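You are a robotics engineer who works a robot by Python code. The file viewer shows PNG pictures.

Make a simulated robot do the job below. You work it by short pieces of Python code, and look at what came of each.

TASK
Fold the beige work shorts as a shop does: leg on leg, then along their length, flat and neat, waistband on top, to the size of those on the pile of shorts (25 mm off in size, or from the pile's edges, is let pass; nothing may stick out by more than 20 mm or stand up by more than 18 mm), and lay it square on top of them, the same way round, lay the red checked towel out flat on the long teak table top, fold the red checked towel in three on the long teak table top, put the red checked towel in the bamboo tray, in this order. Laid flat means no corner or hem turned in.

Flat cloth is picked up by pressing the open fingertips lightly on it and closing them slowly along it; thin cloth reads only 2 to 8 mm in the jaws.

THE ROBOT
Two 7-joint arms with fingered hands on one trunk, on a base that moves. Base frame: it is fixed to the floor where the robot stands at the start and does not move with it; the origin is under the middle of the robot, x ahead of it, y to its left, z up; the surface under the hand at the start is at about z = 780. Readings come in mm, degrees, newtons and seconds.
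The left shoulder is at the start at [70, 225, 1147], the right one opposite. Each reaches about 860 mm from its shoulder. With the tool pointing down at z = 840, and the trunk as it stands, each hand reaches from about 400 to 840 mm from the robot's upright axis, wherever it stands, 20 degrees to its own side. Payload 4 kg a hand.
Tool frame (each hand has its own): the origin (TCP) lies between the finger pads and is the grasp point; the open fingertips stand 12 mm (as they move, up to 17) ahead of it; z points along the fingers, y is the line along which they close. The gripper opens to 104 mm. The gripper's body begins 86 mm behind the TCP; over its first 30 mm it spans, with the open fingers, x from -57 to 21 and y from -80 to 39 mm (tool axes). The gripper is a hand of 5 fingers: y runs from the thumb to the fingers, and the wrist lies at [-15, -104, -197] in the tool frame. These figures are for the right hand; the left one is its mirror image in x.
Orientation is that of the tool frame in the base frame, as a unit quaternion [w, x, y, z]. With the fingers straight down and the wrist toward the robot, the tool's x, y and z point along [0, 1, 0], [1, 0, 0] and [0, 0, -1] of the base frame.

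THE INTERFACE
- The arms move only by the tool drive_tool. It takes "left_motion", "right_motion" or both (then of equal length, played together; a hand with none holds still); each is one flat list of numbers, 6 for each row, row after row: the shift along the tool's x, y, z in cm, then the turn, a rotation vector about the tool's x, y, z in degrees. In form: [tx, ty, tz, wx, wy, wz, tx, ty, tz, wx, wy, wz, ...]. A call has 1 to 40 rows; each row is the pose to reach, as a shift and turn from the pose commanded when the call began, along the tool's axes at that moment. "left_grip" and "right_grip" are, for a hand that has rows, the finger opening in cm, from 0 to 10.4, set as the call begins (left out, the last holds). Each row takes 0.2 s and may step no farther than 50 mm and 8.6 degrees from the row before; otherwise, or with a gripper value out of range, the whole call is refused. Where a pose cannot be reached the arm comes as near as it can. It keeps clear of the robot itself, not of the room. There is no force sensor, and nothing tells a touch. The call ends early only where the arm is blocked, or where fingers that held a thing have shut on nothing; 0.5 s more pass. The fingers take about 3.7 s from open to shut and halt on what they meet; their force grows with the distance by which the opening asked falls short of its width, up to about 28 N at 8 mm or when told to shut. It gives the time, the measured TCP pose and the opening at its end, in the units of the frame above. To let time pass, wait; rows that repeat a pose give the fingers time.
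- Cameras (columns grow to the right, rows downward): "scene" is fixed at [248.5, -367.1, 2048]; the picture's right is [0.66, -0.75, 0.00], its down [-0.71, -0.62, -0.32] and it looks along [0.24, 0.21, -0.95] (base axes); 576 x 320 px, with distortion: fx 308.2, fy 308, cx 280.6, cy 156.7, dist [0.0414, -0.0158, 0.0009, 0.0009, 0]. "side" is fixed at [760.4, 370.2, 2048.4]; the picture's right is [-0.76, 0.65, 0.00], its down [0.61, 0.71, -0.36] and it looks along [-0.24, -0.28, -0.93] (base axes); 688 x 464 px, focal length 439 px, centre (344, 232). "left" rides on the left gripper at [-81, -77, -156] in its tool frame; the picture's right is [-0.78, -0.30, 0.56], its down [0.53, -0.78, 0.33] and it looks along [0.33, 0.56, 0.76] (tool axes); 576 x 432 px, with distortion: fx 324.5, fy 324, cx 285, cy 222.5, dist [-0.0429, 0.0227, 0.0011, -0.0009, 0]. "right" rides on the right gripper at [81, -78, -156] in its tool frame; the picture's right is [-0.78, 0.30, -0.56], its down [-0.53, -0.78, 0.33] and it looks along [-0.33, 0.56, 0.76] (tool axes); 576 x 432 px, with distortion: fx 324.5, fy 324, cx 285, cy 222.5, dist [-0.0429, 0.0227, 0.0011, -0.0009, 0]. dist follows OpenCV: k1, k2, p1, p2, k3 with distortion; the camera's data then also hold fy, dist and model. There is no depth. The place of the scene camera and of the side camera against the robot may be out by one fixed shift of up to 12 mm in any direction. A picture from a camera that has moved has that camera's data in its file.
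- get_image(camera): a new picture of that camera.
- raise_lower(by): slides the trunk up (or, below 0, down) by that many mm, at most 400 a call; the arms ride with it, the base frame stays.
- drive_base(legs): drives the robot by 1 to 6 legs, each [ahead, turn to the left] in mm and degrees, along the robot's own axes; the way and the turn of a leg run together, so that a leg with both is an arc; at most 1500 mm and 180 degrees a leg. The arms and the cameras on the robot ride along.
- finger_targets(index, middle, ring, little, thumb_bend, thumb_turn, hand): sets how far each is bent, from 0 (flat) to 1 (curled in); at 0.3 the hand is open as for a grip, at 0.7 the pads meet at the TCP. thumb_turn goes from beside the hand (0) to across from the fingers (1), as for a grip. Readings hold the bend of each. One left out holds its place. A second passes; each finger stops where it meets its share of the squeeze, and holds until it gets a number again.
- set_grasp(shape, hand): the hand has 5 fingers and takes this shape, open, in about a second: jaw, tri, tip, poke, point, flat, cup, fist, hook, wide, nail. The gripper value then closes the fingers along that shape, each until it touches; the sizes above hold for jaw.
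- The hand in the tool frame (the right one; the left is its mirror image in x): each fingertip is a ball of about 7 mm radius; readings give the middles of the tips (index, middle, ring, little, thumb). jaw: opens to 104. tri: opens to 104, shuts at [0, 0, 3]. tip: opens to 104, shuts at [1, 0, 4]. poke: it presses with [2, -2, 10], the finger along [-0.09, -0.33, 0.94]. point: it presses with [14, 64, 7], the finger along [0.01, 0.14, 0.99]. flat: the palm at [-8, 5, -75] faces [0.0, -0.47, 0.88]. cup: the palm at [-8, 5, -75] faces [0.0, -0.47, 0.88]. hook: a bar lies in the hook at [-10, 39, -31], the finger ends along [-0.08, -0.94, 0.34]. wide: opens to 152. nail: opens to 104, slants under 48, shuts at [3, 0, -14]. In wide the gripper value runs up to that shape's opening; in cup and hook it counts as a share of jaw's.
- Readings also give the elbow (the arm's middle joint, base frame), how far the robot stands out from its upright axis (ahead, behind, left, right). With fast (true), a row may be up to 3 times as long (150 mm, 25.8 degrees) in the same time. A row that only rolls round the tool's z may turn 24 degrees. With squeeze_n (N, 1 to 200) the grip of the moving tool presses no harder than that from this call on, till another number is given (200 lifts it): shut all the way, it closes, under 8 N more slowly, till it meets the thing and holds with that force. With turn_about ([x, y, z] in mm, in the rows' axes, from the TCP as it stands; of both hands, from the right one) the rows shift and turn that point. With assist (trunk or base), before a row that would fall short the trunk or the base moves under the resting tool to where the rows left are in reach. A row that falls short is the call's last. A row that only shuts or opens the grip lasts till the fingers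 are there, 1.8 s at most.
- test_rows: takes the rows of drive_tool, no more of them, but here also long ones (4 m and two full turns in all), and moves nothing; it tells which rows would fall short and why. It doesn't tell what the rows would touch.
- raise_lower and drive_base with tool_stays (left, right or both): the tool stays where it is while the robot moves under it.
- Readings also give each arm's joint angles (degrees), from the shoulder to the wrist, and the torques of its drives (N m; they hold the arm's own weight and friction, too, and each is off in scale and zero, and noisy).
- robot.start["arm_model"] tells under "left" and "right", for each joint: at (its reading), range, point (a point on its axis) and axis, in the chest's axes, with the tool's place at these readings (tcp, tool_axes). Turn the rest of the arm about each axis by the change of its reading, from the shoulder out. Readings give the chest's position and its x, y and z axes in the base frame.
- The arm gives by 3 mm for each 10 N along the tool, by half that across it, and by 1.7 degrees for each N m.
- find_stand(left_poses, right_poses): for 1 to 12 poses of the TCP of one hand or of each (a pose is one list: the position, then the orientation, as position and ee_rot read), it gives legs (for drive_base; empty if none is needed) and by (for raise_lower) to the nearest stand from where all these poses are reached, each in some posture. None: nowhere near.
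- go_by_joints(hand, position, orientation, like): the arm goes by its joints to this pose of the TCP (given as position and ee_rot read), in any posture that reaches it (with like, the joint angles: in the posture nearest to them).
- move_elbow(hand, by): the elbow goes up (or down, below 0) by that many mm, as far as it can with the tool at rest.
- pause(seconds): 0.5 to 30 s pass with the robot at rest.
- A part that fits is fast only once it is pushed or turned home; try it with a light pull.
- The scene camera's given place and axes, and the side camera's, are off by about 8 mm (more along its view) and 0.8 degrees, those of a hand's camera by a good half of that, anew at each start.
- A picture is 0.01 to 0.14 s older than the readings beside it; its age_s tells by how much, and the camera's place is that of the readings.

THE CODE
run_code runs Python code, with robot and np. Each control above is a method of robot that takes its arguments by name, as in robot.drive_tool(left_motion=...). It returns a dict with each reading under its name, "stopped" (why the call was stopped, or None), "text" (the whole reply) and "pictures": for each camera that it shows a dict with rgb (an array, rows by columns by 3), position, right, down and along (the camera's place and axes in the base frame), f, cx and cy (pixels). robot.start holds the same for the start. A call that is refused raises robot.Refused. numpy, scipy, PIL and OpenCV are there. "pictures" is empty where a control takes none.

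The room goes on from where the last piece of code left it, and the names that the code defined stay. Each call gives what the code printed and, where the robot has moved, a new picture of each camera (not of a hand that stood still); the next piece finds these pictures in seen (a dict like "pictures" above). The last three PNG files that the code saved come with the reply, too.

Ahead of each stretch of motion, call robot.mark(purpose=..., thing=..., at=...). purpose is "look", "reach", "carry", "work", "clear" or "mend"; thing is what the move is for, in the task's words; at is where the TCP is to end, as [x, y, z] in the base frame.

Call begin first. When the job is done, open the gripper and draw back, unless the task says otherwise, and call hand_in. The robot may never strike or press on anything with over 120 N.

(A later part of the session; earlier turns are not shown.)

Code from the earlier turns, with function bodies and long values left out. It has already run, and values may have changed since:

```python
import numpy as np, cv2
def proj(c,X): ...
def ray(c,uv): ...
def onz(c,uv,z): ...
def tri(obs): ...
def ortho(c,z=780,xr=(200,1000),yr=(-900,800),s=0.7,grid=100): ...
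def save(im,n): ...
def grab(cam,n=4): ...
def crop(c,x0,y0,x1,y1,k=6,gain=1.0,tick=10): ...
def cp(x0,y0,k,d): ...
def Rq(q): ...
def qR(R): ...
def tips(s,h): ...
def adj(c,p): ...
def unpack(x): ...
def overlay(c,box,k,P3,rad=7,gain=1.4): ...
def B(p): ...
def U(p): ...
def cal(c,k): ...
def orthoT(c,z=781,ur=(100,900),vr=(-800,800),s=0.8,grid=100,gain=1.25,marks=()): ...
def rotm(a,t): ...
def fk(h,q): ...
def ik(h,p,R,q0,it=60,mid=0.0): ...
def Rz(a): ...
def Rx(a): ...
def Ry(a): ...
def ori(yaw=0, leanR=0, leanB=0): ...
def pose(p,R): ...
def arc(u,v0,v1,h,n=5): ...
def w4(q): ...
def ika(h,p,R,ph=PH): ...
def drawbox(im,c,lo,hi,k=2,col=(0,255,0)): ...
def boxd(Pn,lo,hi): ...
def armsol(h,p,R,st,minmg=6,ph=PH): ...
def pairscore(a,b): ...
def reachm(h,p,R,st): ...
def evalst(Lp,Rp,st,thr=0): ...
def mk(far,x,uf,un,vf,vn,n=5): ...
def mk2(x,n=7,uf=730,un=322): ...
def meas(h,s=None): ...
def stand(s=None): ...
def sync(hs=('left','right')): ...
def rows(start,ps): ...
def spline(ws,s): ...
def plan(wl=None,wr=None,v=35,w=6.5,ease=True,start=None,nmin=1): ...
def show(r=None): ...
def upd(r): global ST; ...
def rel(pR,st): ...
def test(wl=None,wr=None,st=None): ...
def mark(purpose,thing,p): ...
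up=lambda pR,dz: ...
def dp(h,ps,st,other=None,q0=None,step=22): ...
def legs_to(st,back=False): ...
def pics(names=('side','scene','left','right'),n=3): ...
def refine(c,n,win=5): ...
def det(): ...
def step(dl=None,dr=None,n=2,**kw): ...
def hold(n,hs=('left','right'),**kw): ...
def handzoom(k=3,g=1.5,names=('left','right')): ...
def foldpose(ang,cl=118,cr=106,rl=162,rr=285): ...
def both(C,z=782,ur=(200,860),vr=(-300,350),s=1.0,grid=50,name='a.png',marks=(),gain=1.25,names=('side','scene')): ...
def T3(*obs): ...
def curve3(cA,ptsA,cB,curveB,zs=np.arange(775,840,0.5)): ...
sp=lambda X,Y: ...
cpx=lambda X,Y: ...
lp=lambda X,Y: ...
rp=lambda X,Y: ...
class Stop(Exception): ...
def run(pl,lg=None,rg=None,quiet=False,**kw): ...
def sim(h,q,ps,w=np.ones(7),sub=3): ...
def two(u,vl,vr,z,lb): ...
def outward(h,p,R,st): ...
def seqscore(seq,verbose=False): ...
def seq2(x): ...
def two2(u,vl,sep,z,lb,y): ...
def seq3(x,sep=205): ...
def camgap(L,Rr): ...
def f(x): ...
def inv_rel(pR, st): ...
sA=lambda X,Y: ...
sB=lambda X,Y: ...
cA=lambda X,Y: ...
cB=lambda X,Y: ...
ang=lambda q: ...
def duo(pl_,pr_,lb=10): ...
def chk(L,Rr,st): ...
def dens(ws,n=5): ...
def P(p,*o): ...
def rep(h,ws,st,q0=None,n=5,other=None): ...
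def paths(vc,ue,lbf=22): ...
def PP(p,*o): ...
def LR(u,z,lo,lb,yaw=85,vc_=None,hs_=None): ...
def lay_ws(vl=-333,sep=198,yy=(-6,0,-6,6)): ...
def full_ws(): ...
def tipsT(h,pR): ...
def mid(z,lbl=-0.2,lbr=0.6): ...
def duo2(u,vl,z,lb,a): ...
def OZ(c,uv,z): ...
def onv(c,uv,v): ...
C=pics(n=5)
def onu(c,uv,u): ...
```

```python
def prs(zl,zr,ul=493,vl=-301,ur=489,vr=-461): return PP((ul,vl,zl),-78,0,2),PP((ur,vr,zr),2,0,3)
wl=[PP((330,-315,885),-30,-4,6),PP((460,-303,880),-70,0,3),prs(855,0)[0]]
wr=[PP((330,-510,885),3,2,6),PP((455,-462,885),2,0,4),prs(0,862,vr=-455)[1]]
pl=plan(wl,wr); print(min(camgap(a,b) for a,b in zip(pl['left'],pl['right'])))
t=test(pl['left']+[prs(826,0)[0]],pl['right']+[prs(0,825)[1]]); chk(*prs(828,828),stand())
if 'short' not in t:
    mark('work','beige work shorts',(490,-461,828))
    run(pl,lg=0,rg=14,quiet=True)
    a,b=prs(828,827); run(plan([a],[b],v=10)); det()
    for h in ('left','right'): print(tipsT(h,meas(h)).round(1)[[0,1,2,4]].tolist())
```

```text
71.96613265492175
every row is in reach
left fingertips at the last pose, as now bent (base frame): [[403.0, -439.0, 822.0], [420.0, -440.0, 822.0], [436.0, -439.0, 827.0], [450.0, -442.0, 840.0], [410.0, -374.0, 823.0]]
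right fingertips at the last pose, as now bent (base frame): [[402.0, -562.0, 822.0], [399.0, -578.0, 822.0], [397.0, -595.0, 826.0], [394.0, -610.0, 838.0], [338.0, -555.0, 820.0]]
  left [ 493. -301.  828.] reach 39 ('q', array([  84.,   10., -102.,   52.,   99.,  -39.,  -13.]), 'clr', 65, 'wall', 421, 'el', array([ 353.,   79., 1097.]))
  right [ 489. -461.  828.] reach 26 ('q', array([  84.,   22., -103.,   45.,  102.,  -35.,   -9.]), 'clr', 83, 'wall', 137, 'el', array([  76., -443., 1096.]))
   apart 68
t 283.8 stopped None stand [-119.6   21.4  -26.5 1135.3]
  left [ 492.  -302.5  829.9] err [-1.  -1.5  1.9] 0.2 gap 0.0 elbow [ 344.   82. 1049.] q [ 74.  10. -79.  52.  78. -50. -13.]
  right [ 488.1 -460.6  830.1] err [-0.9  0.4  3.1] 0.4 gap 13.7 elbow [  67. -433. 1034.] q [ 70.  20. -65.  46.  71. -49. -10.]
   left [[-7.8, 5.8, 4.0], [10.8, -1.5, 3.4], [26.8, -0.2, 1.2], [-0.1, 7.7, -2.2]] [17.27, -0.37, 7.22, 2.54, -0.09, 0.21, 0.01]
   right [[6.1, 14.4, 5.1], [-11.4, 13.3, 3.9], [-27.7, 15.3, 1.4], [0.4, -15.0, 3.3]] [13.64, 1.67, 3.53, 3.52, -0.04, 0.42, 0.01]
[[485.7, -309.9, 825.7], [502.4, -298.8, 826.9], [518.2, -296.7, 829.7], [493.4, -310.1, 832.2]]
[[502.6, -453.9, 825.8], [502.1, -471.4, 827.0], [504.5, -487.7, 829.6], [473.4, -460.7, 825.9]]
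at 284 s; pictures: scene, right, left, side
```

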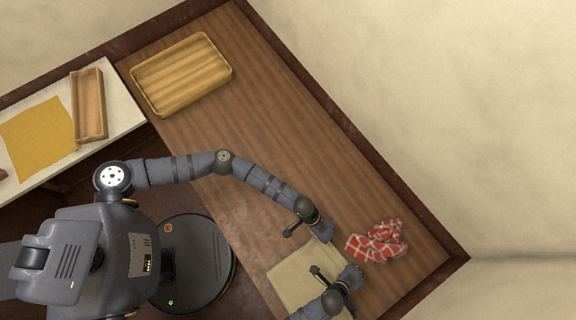

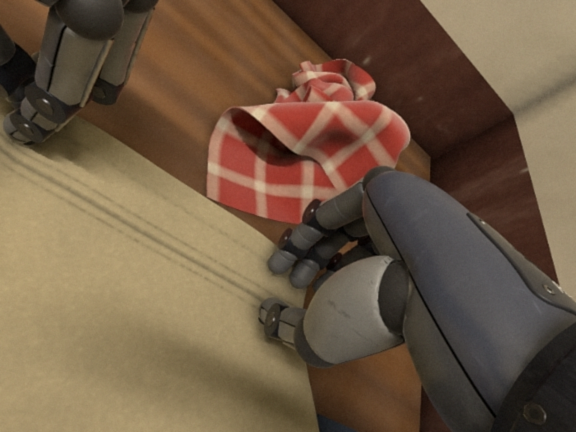

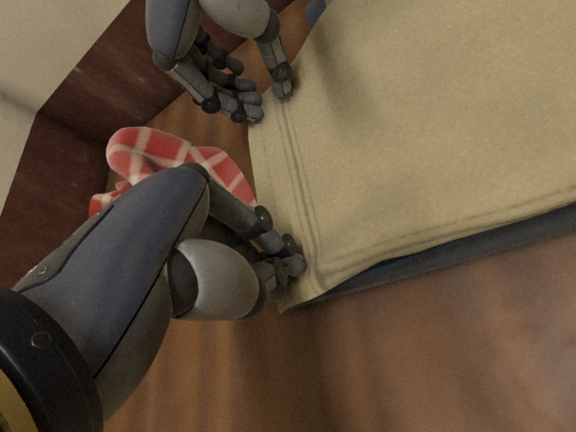

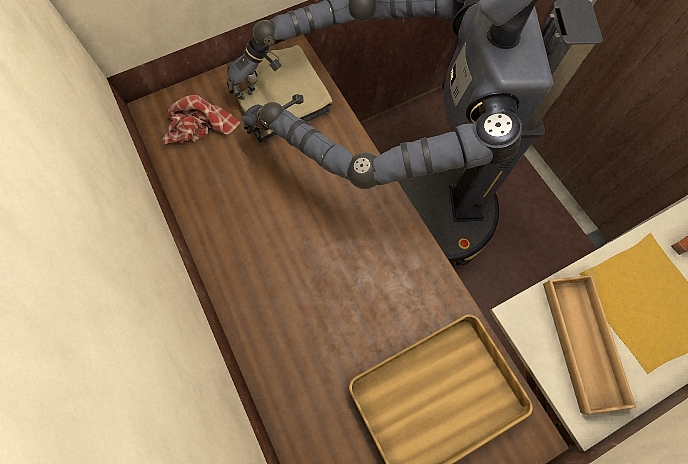

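```python
hold(3,quiet=True)
mark('clear','beige work shorts',(450,-461,875))
run(plan([PP((490,-300,855),-78,0,2),PP((455,-285,872),-72,0,4)],[PP((486,-461,858),2,0,3),PP((440,-470,878),2,0,8)],v=20),lg=10)
C=pics(n=4)
save(np.hstack([crop(C['left'],150,40,450,340,3,1.4),crop(C['right'],50,60,350,360,3,1.4)]),'h.png')
```

```text
t 291.4 stopped None stand [-118.6   20.9  -26.5 1134.6]
  left [ 454.7 -285.7  871.7] err [-0.3 -0.7 -0.3] 0.2 gap 9.9 elbow [ 362.  122. 1073.] q [ 79.  18. -84.  74.  67. -53.  13.]
  right [ 440.1 -469.8  877.2] err [ 0.1  0.2 -0.8] 0.3 gap 14.7 elbow [  -1. -487. 1040.] q [ 68.  36. -65.  70.  68. -50.   2.]
at 291 s; pictures: scene, right, left, side, h.png
```

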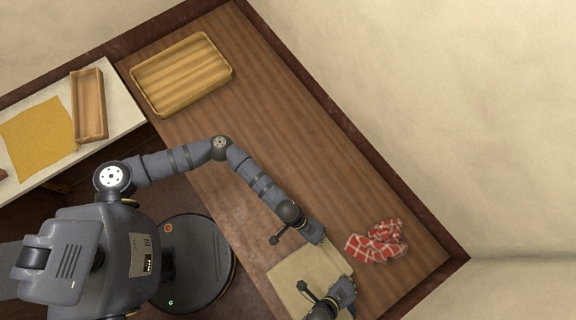

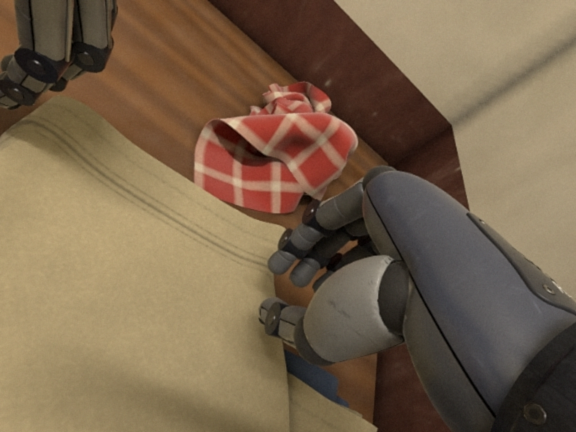

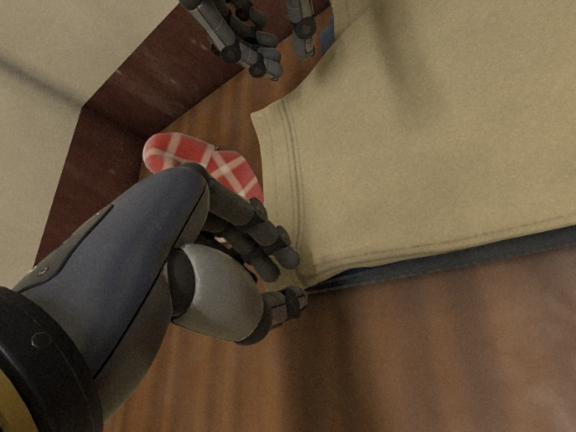

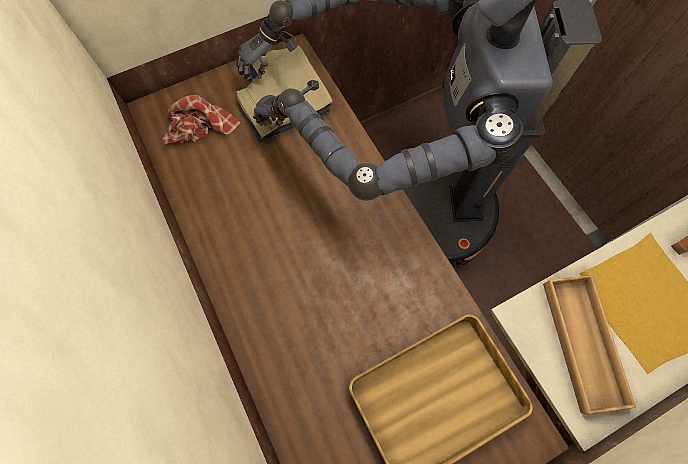

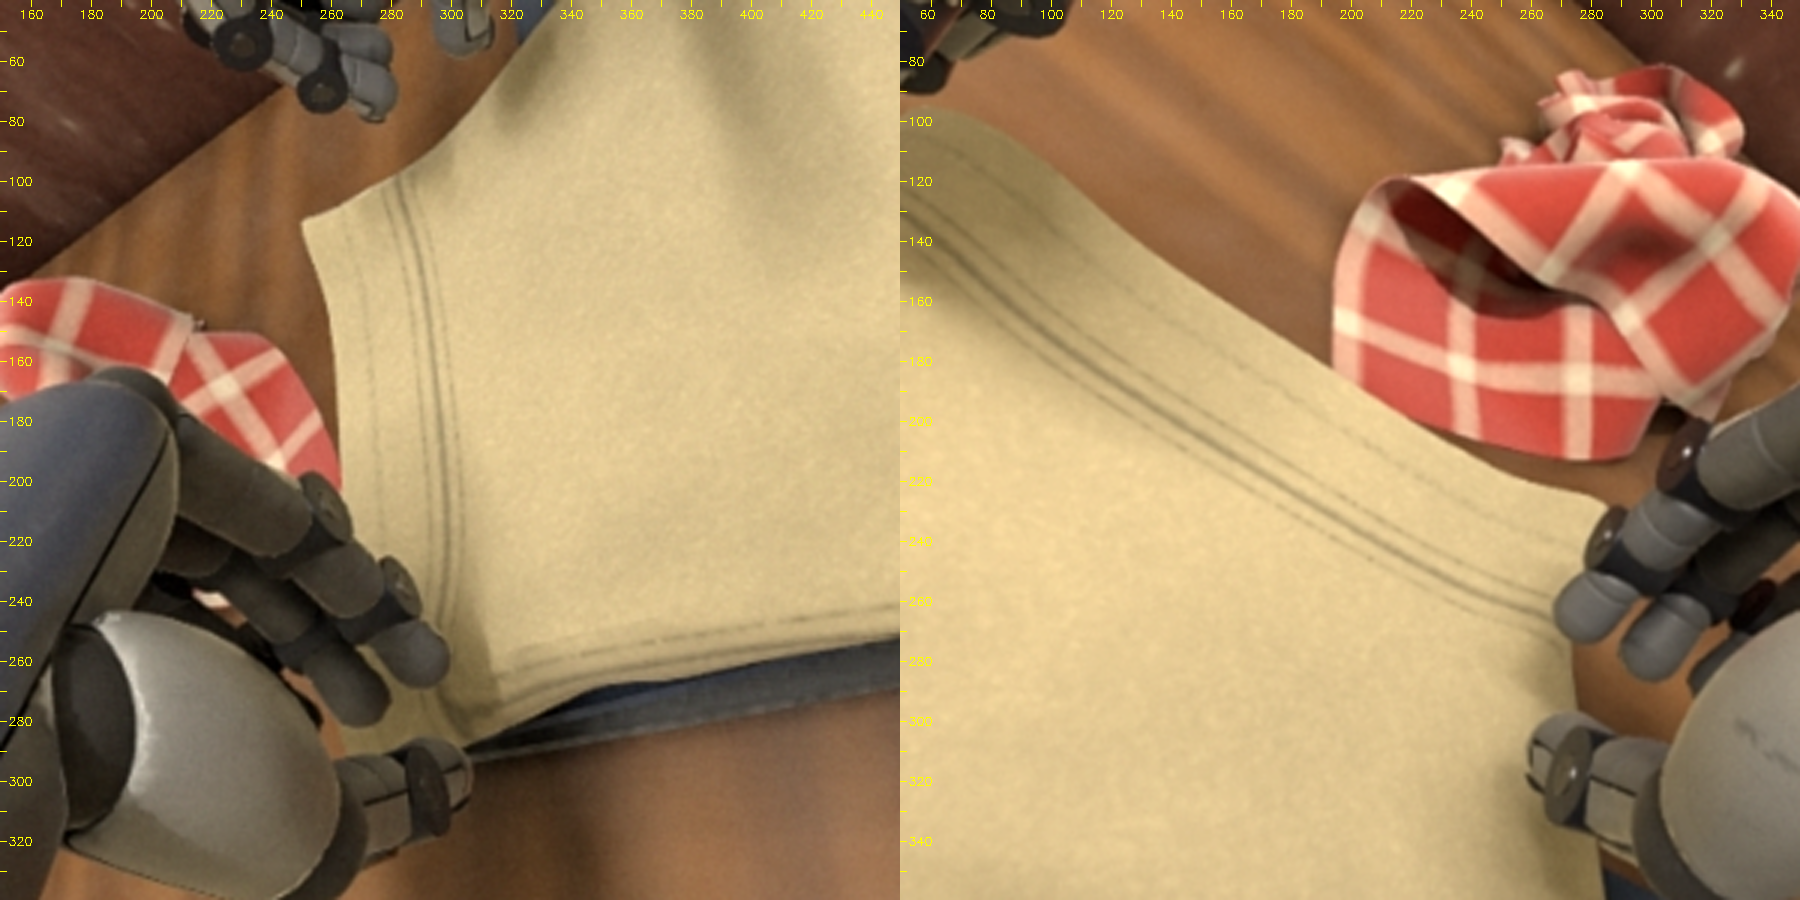

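```python
save(np.hstack([crop(C['side'],225,75,295,150,10,1.3),crop(C['scene'],305,215,375,290,10,1.3)]),'a.png')
T3((C['left'],(250,113)),(C['side'],(236,91)))
T3((C['left'],(250,113)),(C['right'],(283,226)))
for uv,u in [((20,120),474),((40,121),473),((60,135),473),((85,155),473),((130,188),474),((180,218),476),((230,250),479),((265,264),479)]: print(uv,onu(C['right'],uv,u))
for uv,u in [((40,105),512),((60,97),512),((80,104),512),((100,118),511),((130,143),511),((180,175),513),((220,199),515),((255,220),517),((281,226),517)]: print(uv,onu(C['right'],uv,u))
print(onu(C['left'],(250,113),517),onu(C['left'],(282,99),478))
save(crop(C['right'],0,60,150,200,6,1.5),'c.png')
```

```text
[ 515.5 -477.   836.7] [0.9, 0.9]
[ 510.7 -471.4  842.1] [0.0, 0.0]
(20, 120) [ 474. -291.  821.]
(40, 121) [ 473. -303.  833.]
(60, 135) [ 473. -315.  832.]
(85, 155) [ 473. -332.  829.]
(130, 188) [ 474. -364.  824.]
(180, 218) [ 476. -402.  824.]
(230, 250) [ 479. -446.  820.]
(265, 264) [ 479. -473.  829.]
(40, 105) [ 512. -276.  795.]
(60, 97) [ 512. -289.  815.]
(80, 104) [ 512. -303.  821.]
(100, 118) [ 511. -318.  823.]
(130, 143) [ 511. -343.  819.]
(180, 175) [ 513. -385.  819.]
(220, 199) [ 515. -420.  820.]
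(255, 220) [ 517. -454.  822.]
(281, 226) [ 517. -473.  834.]
[ 517. -480.  835.] [ 478. -477.  832.]
at 291 s; pictures: a.png, c.png
```

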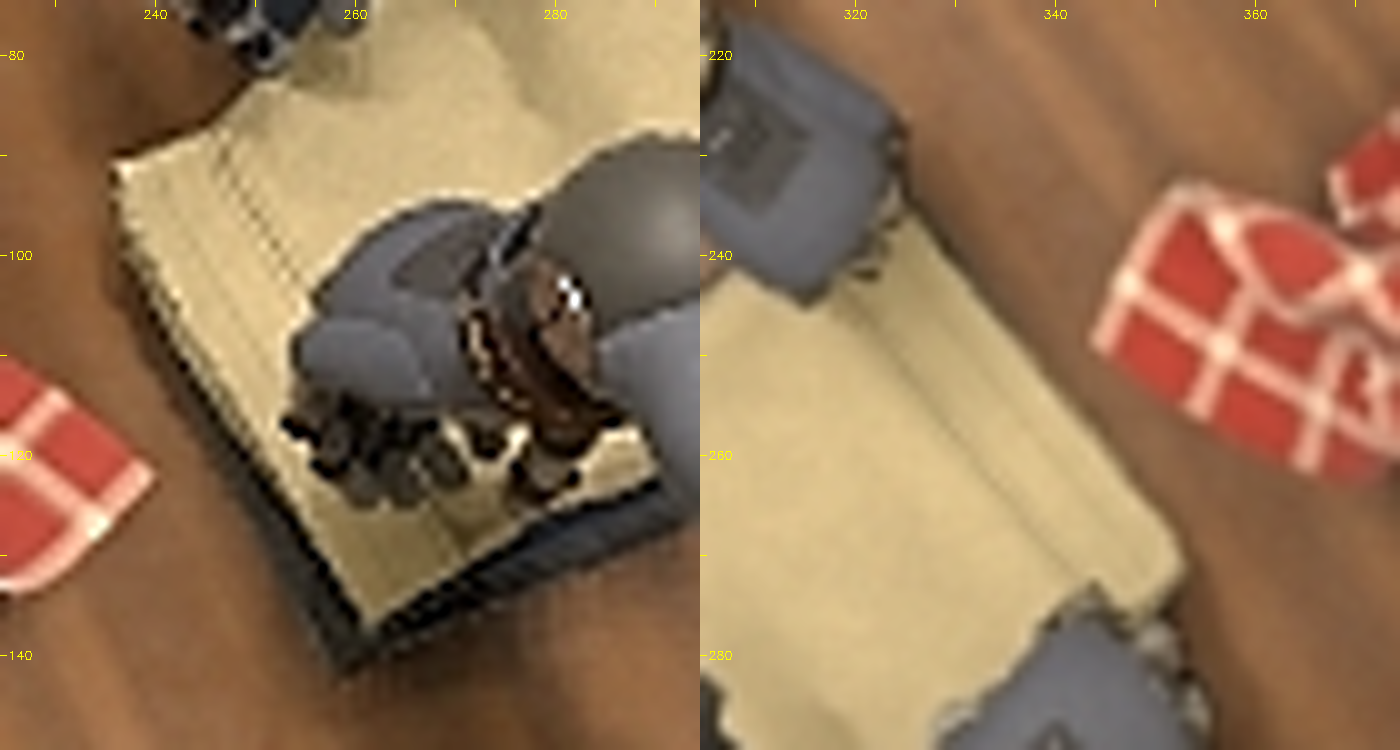

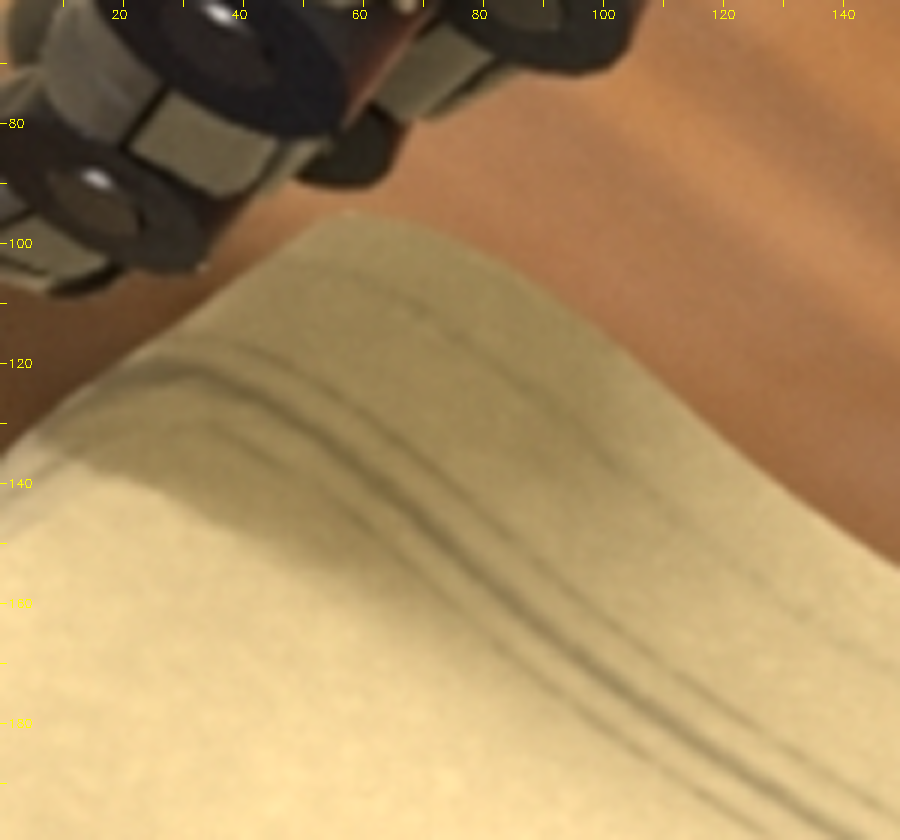

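```python
C=pics(n=6)
save(np.hstack([crop(C['right'],180,70,370,230,6,1.3),crop(C['left'],130,110,280,270,6,1.3)]),'h.png')
save(np.hstack([crop(C['side'],155,85,245,155,11,1.3),crop(C['scene'],338,205,418,275,11,1.3)]),'a.png')
both(C,z=790,ur=(510,830),vr=(-620,-340),s=3,name='b.png')
```

```text
at 291 s; pictures: a.png, b.png
```

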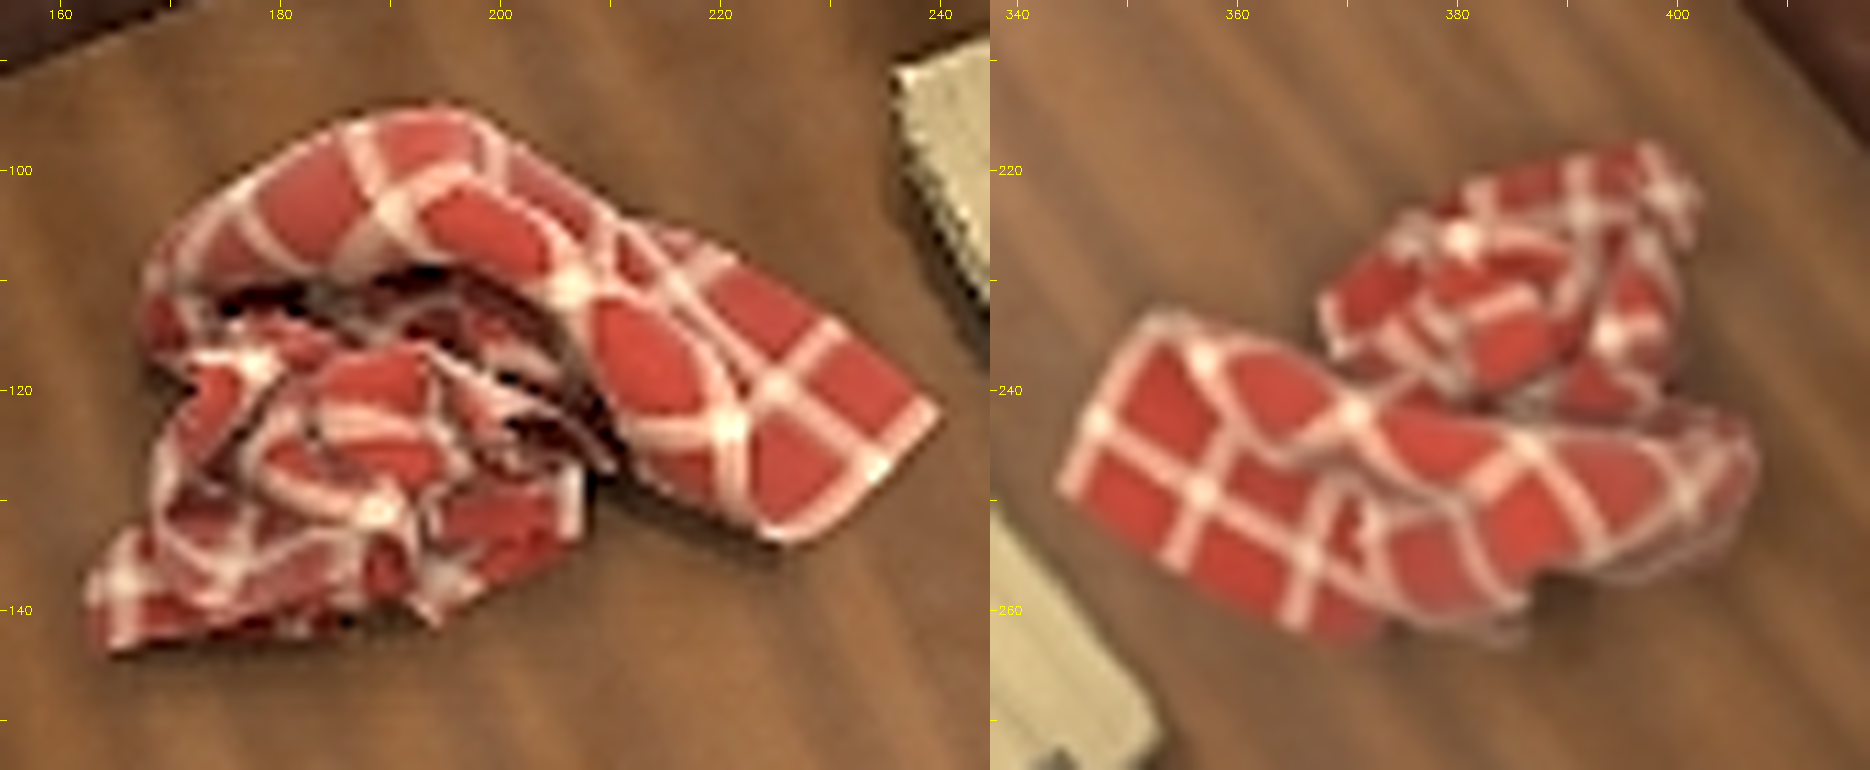

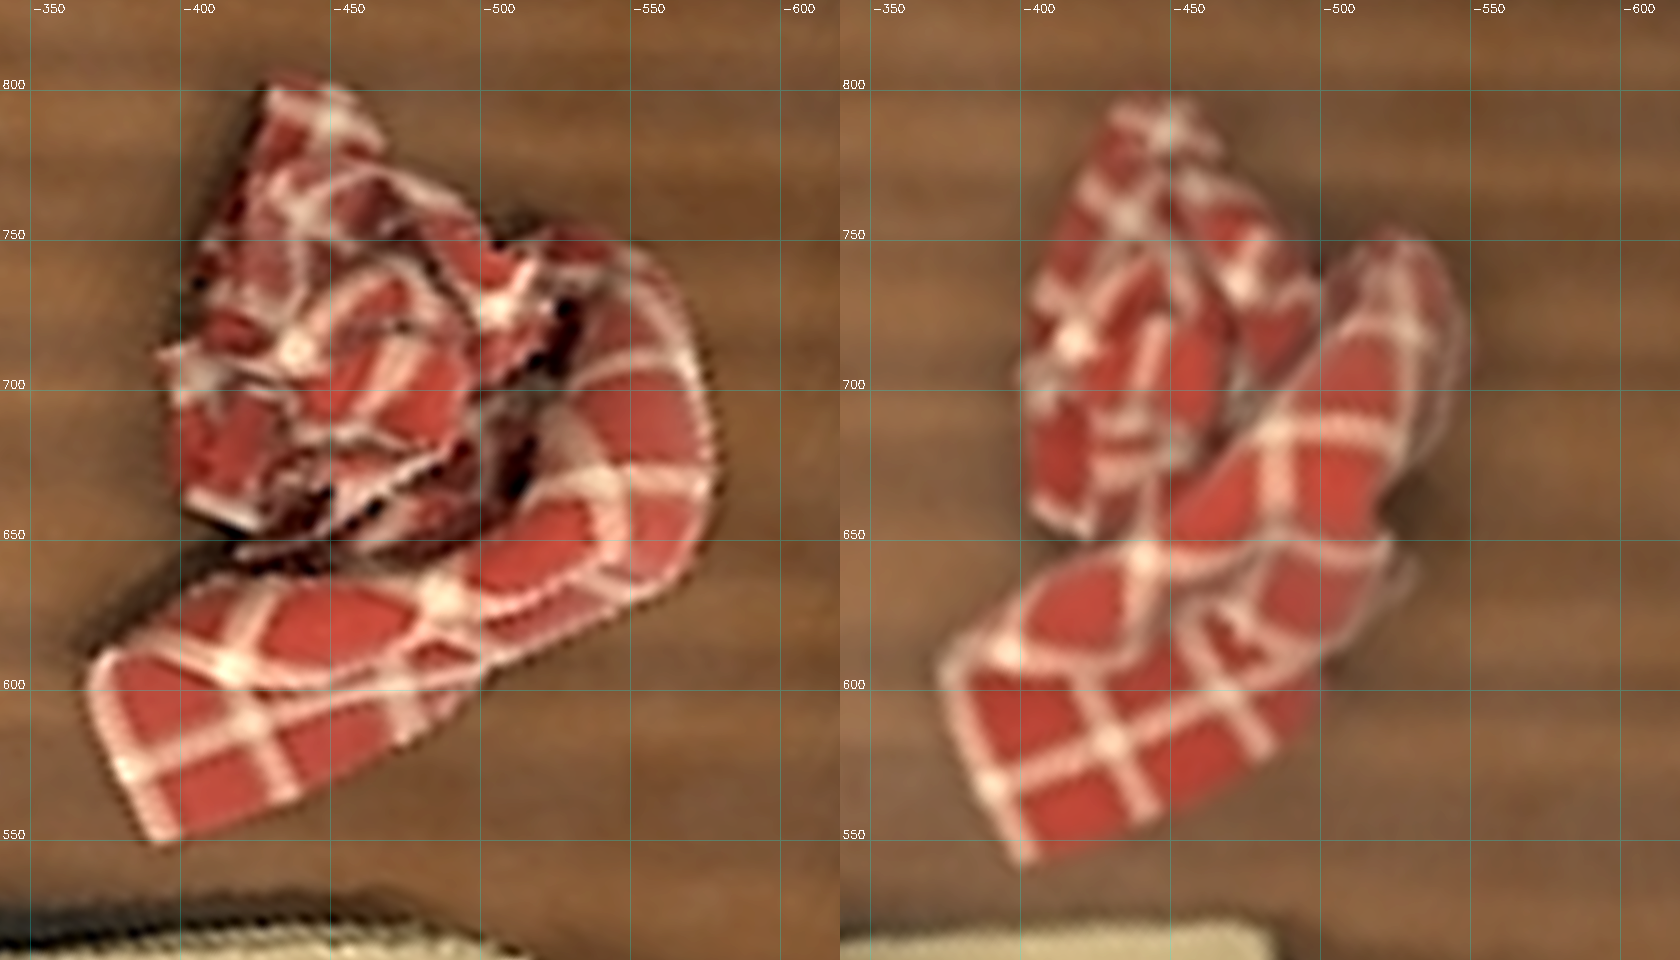

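View /workdir/runs/start0/h.png

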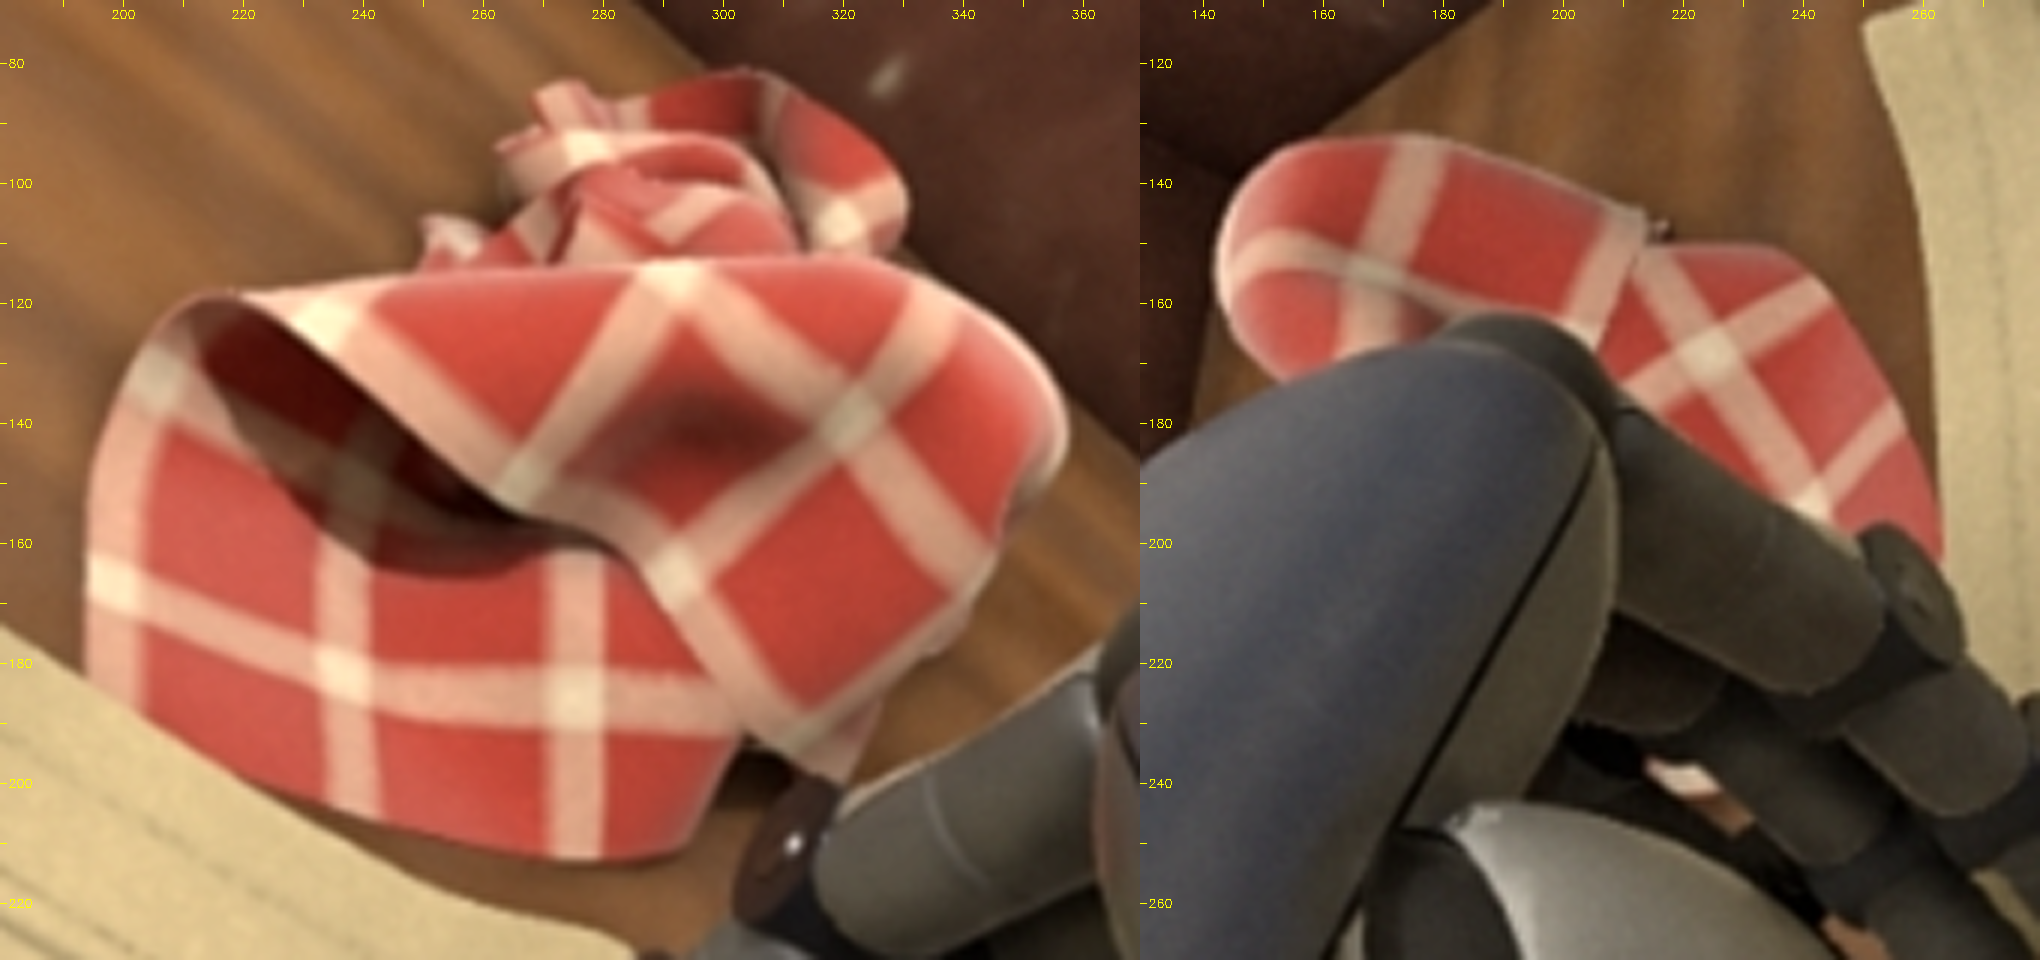

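```python
cA=T3((C['side'],(239.7,121.8)),(C['scene'],(344,248.7)))
T3((C['side'],(234,127)),(C['scene'],(347.3,243))); T3((C['side'],(225,119.5)),(C['scene'],(356.7,249.3))); T3((C['right'],(237,183)),(C['scene'],(356.7,249.3))); T3((C['right'],(276,186)),(C['scene'],(366.3,254.7)))
T3((C['right'],(292,116)),(C['scene'],(370.5,242))); T3((C['right'],(311,194)),(C['left'],(212,147)))
n_=stand(); SC=n_+np.array([85*np.cos(np.radians(n_[2])),85*np.sin(np.radians(n_[2])),0,0]); print(SC)
WR=[PP((574,-405,880),-67,0,6),PP((574,-405,790),-67,0,5),PP((605,-345,900),-55,0,16),PP((600,-220,1090),-30,0,28),PP((540,-110,1290),0,0,40)]
ps,r=rep('right',WR,SC); test(None,WR,SC)
print(tipsT('right',WR[1]).round(0))
```

```text
[ 546.9 -401.2  777.6] [1.3, 1.3]
[ 571.9 -392.4  775.6] [1.5, 1.5]
[ 586.7 -432.1  778.2] [2.2, 2.2]
[ 584.6 -432.6  777.9] [1.3, 1.3]
[ 597.5 -467.3  796.4] [1.5, 1.5]
[ 627.1 -434.2  855.9] [1.2, 1.2]
[ 621.3 -511.7  798.3] [0.1, 0.1]
[ -42.5  -17.   -26.5 1134.6]
right score 47 reach 26 
     [ 574. -405.  880.] [ 86.   7. -95.  55.  50. -80.  97.] 61
     [ 574. -405.  790.] [  80.    2. -103.   45.   51.  -70.  100.] 52
     [ 605. -345.  900.] [ 86.   6. -95.  63.  41. -73. 101.] 60
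     [ 600. -220. 1090.] [ 95.   5. -82.  81.  35. -77.  88.] 58
     [ 540. -110. 1290.] [111.   2. -71.  86.  43. -72.  64.] 47
right hand would fall short: row 2, 3, 4, 5 (row 2: the arm would meet the other arm; short by 75.0 mm and 1.0 degrees; another posture of the arm reaches the last pose; with assist the robot looks for a place from which the rows are in reach)
right fingertips at the last pose, as now bent (base frame): [[448.0, -175.0, 1296.0], [443.0, -191.0, 1297.0], [438.0, -207.0, 1299.0], [428.0, -221.0, 1310.0], [424.0, -176.0, 1278.0]]
[[ 585. -415.  787.]
 [ 570. -423.  786.]
 [ 554. -429.  788.]
 [ 540. -437.  799.]
 [ 568. -390.  786.]]
at 291 s; pictures: scene, side
```

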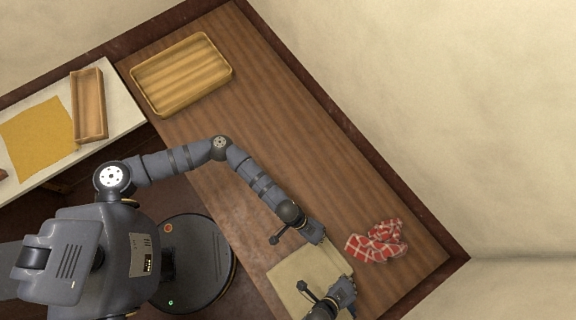

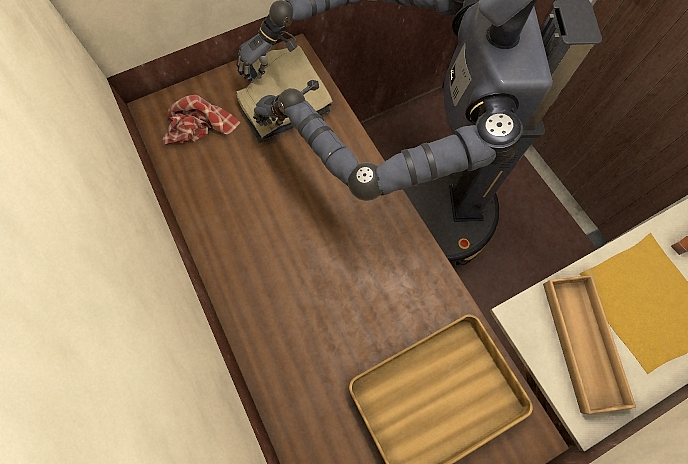

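```python
Lw_=inv_rel(PP((480,150,980),-60,-25,15),SC); Rw_=inv_rel(PP((566,-402,885),-67,0,6),SC); print(Lw_[0],Rw_[0])
wl=[PP((440,-100,940),-66,-12,8),Lw_]; wr=[PP((455,-445,895),-15,0,8),Rw_]
pl=plan(wl,wr); t=test(pl['left'],pl['right'])
if 'short' not in t:
    mark('reach','red checked towel',(566,-402,885))
    run(pl,lg=40,rg=42,quiet=True)
    upd(robot.drive_base(legs=[[85,0]])); sync(); show()
    C=pics(n=3); save(np.hstack([orthoT(C[k],z=781,ur=(500,680),vr=(-520,-330),s=3.5,grid=50) for k in ('right','side')]),'b.png')
```

```text
[403.9 187.9 980. ] [ 489.9 -364.1  885. ]
every row is in reach
left fingertips at the last pose, as now bent (base frame): [[434.0, 76.0, 982.0], [450.0, 82.0, 982.0], [465.0, 88.0, 986.0], [478.0, 98.0, 997.0], [432.0, 99.0, 971.0]]
right fingertips at the last pose, as now bent (base frame): [[401.0, -480.0, 882.0], [385.0, -483.0, 881.0], [368.0, -486.0, 882.0], [352.0, -490.0, 893.0], [391.0, -453.0, 881.0]]
t 296.7 stopped None stand [ -46.3  -15.   -26.5 1134.7]
  left [476.2 151.3 980.6] err [0. 0. 0.] 0.0 gap 39.7 elbow [ 130.  485. 1139.] q [ 88. 118. -95. 128. 131. -26. -50.]
  right [ 562.3 -400.4  885.7] err [0. 0. 0.] 0.0 gap 42.0 elbow [ 193. -405. 1043.] q [ 73.   6. -68.  59.  26. -90.  87.]
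at 297 s; pictures: scene, right, left, side, b.png
```

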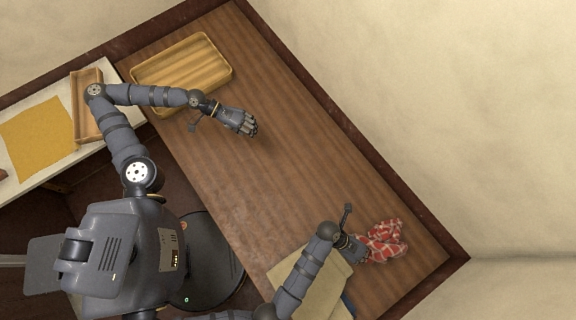

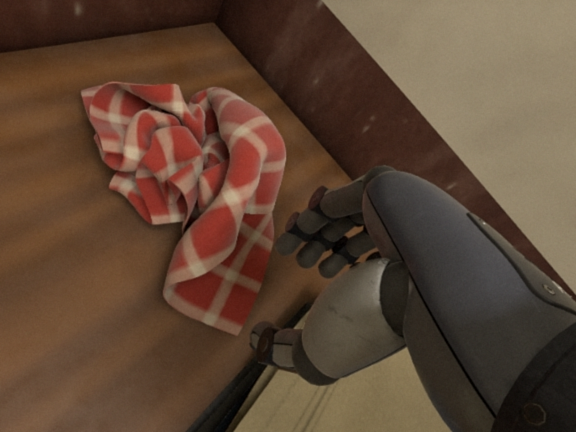

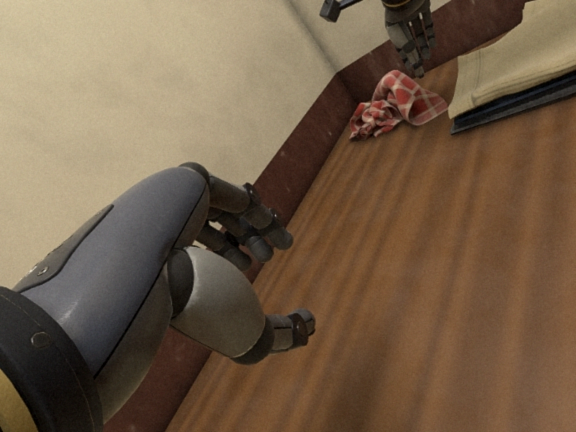

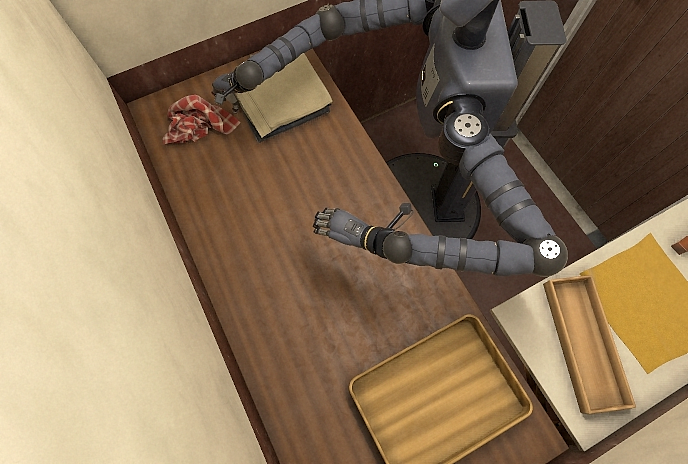

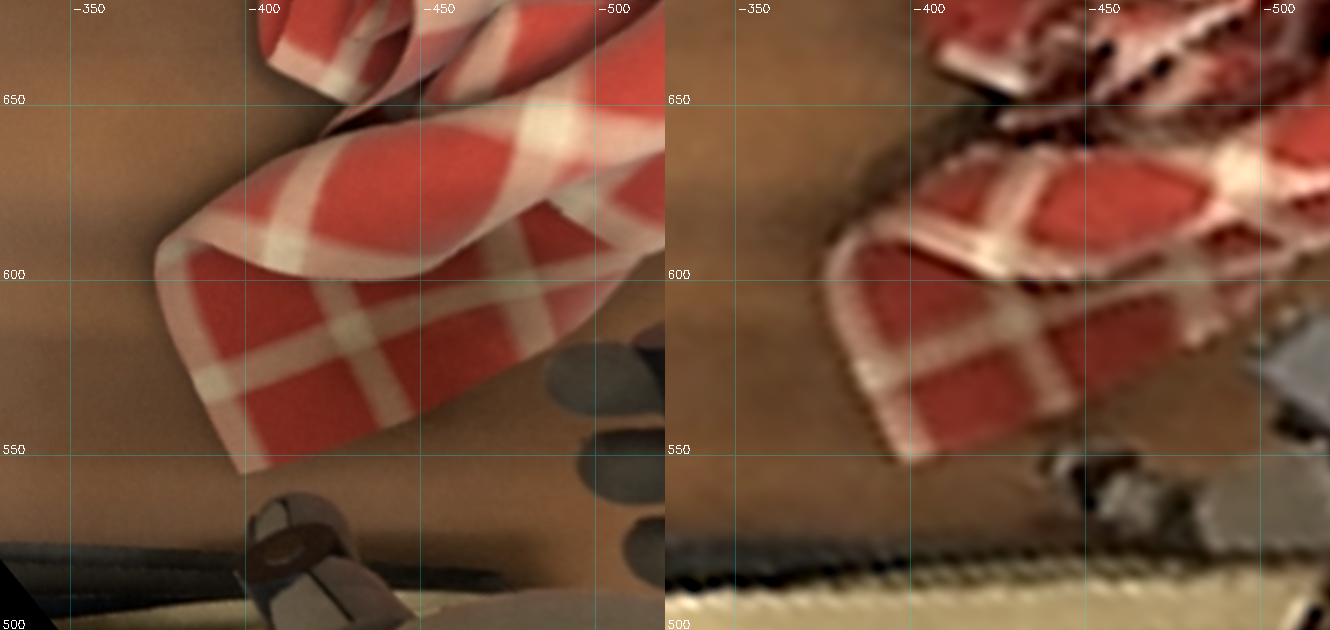

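```python
G=PP((574,-406.5,789),-67.5,-1,2)
print(tipsT('right',G).round(1))
pl=plan(None,[PP((568,-403,835),-67.5,-1,3),PP((574,-406.5,799),-67.5,-1,2)],v=25); t=test(None,pl['right']+[G])
if 'short' not in t:
    mark('reach','red checked towel',G[0])
    run(pl,quiet=True); print(meas('right')[0])
    run(plan(None,[G],v=8),quiet=True); print(meas('right')[0])
    hold(1,('right',),rg=0); det()
    run(plan(None,[PP((578,-398,822),-67.5,-1,4)],v=15)); det(); C=handzoom(names=('right',))
```

```text
[[ 591.  -429.2  786.2]
 [ 575.1 -436.3  786.5]
 [ 559.9 -444.6  789.5]
 [ 546.7 -450.9  801.6]
 [ 563.4 -379.9  785.4]]
every row is in reach
right fingertips at the last pose, as now bent (base frame): [[476.0, -555.0, 785.0], [460.0, -557.0, 786.0], [443.0, -561.0, 788.0], [429.0, -565.0, 800.0], [461.0, -499.0, 785.0]]
[ 574.6 -406.9  798.3]
[ 574.8 -406.6  792.3]
t 301.8 stopped None stand [ -46.   -14.9  -26.5 1135.2]
  left [476.5 151.4 980.4] err [ 0.3  0.1 -0.2] 0.1 gap 39.7 elbow [ 130.  485. 1139.] q [ 88. 118. -95. 128. 131. -26. -50.]
  right [ 574.7 -406.7  791.5] err [ 0.7 -0.2  2.5] 0.3 gap 0.0 elbow [ 211. -360. 1031.] q [ 71.  -2. -77.  38.  29. -76.  87.]
   left [[-6.3, 27.4, 4.4], [12.0, 26.6, 3.8], [27.3, 27.9, 0.1], [0.1, -28.4, 2.5]] [0.61, -0.06, 8.83, 0.68, 0.35, 0.66, -0.02]
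   right [[5.7, -0.3, 2.8], [-9.4, -1.8, 2.2], [-28.5, 0.5, 0.4], [0.7, -13.8, 2.7]] [13.43, -2.61, 2.73, 2.13, -0.32, -0.04, 0.04]
t 303.2 stopped None stand [ -45.3  -15.2  -26.5 1135.2]
  left [477.  151.1 980.1] err [ 0.9 -0.2 -0.5] 0.2 gap 39.7 elbow [ 130.  485. 1139.] q [ 88. 118. -95. 128. 131. -26. -50.]
  right [ 578.2 -398.1  821.8] err [ 0.2 -0.1 -0.2] 0.3 gap 0.0 elbow [ 209. -371. 1039.] q [ 72.  -0. -76.  44.  28. -80.  89.]
   left [[-6.3, 27.4, 4.4], [12.0, 26.6, 3.8], [27.3, 27.9, 0.1], [0.1, -28.4, 2.5]] [0.85, 0.32, 8.64, 1.37, 0.34, 0.69, -0.08]
   right [[5.7, -0.3, 2.8], [-9.3, -2.0, 3.8], [-28.5, 0.5, 0.4], [0.7, -13.8, 2.7]] [15.93, -0.94, 4.15, 3.47, -0.85, 0.07, 0.01]
at 303 s; pictures: scene, right, side, h.png
```

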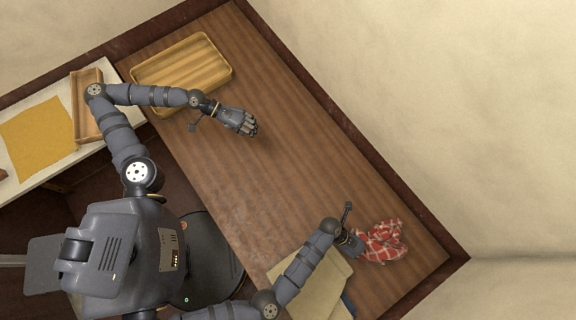

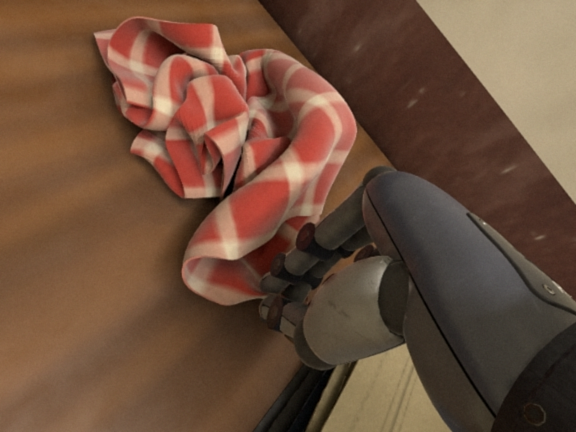

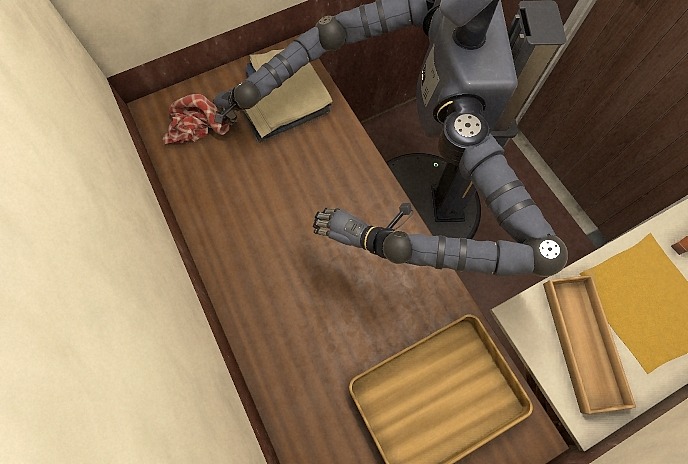

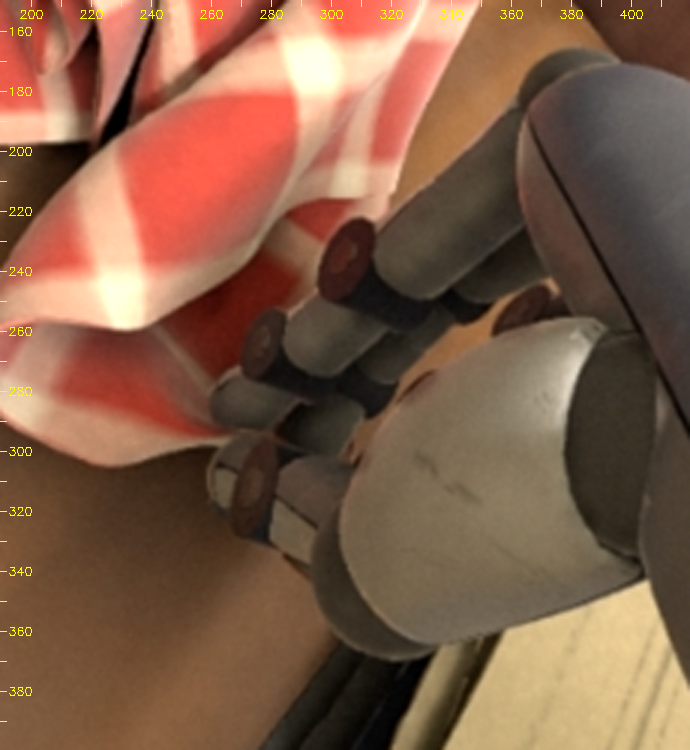

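```python
WR=[PP((612,-350,910),-58,0,14),PP((612,-240,1090),-35,0,26),PP((570,-130,1290),-8,0,38)]
pl=plan(None,WR,v=30); t=test(None,pl['right'])
if 'short' not in t:
    mark('carry','red checked towel',WR[-1][0]); run(pl); det()
```

```text
every row is in reach
right fingertips at the last pose, as now bent (base frame): [[529.0, -253.0, 1287.0], [523.0, -267.0, 1285.0], [517.0, -285.0, 1286.0], [505.0, -296.0, 1296.0], [517.0, -254.0, 1279.0]]
t 307.7 stopped None stand [ -45.   -15.4  -26.5 1135.2]
  left [477.4 151.  980. ] err [ 1.2 -0.3 -0.6] 0.2 gap 39.7 elbow [ 130.  485. 1139.] q [ 88. 118. -95. 128. 131. -26. -50.]
  right [ 571.1 -130.6 1288.7] err [ 1.1 -0.6 -1.3] 0.4 gap 0.0 elbow [ 206. -362. 1248.] q [109.  -1. -68.  77.  41. -74.  64.]
   left [[-6.3, 27.4, 4.4], [12.0, 26.6, 3.8], [27.3, 27.9, 0.1], [0.1, -28.4, 2.5]] [0.93, -0.26, 8.93, 0.74, 0.35, 0.58, -0.05]
   right [[5.7, -0.3, 2.8], [-9.3, -2.0, 3.8], [-28.5, 0.5, 0.4], [-0.2, -13.2, 2.4]] [12.5, 2.79, 6.92, -1.34, -1.22, 0.87, 0.04]
at 308 s; pictures: scene, right, side
```

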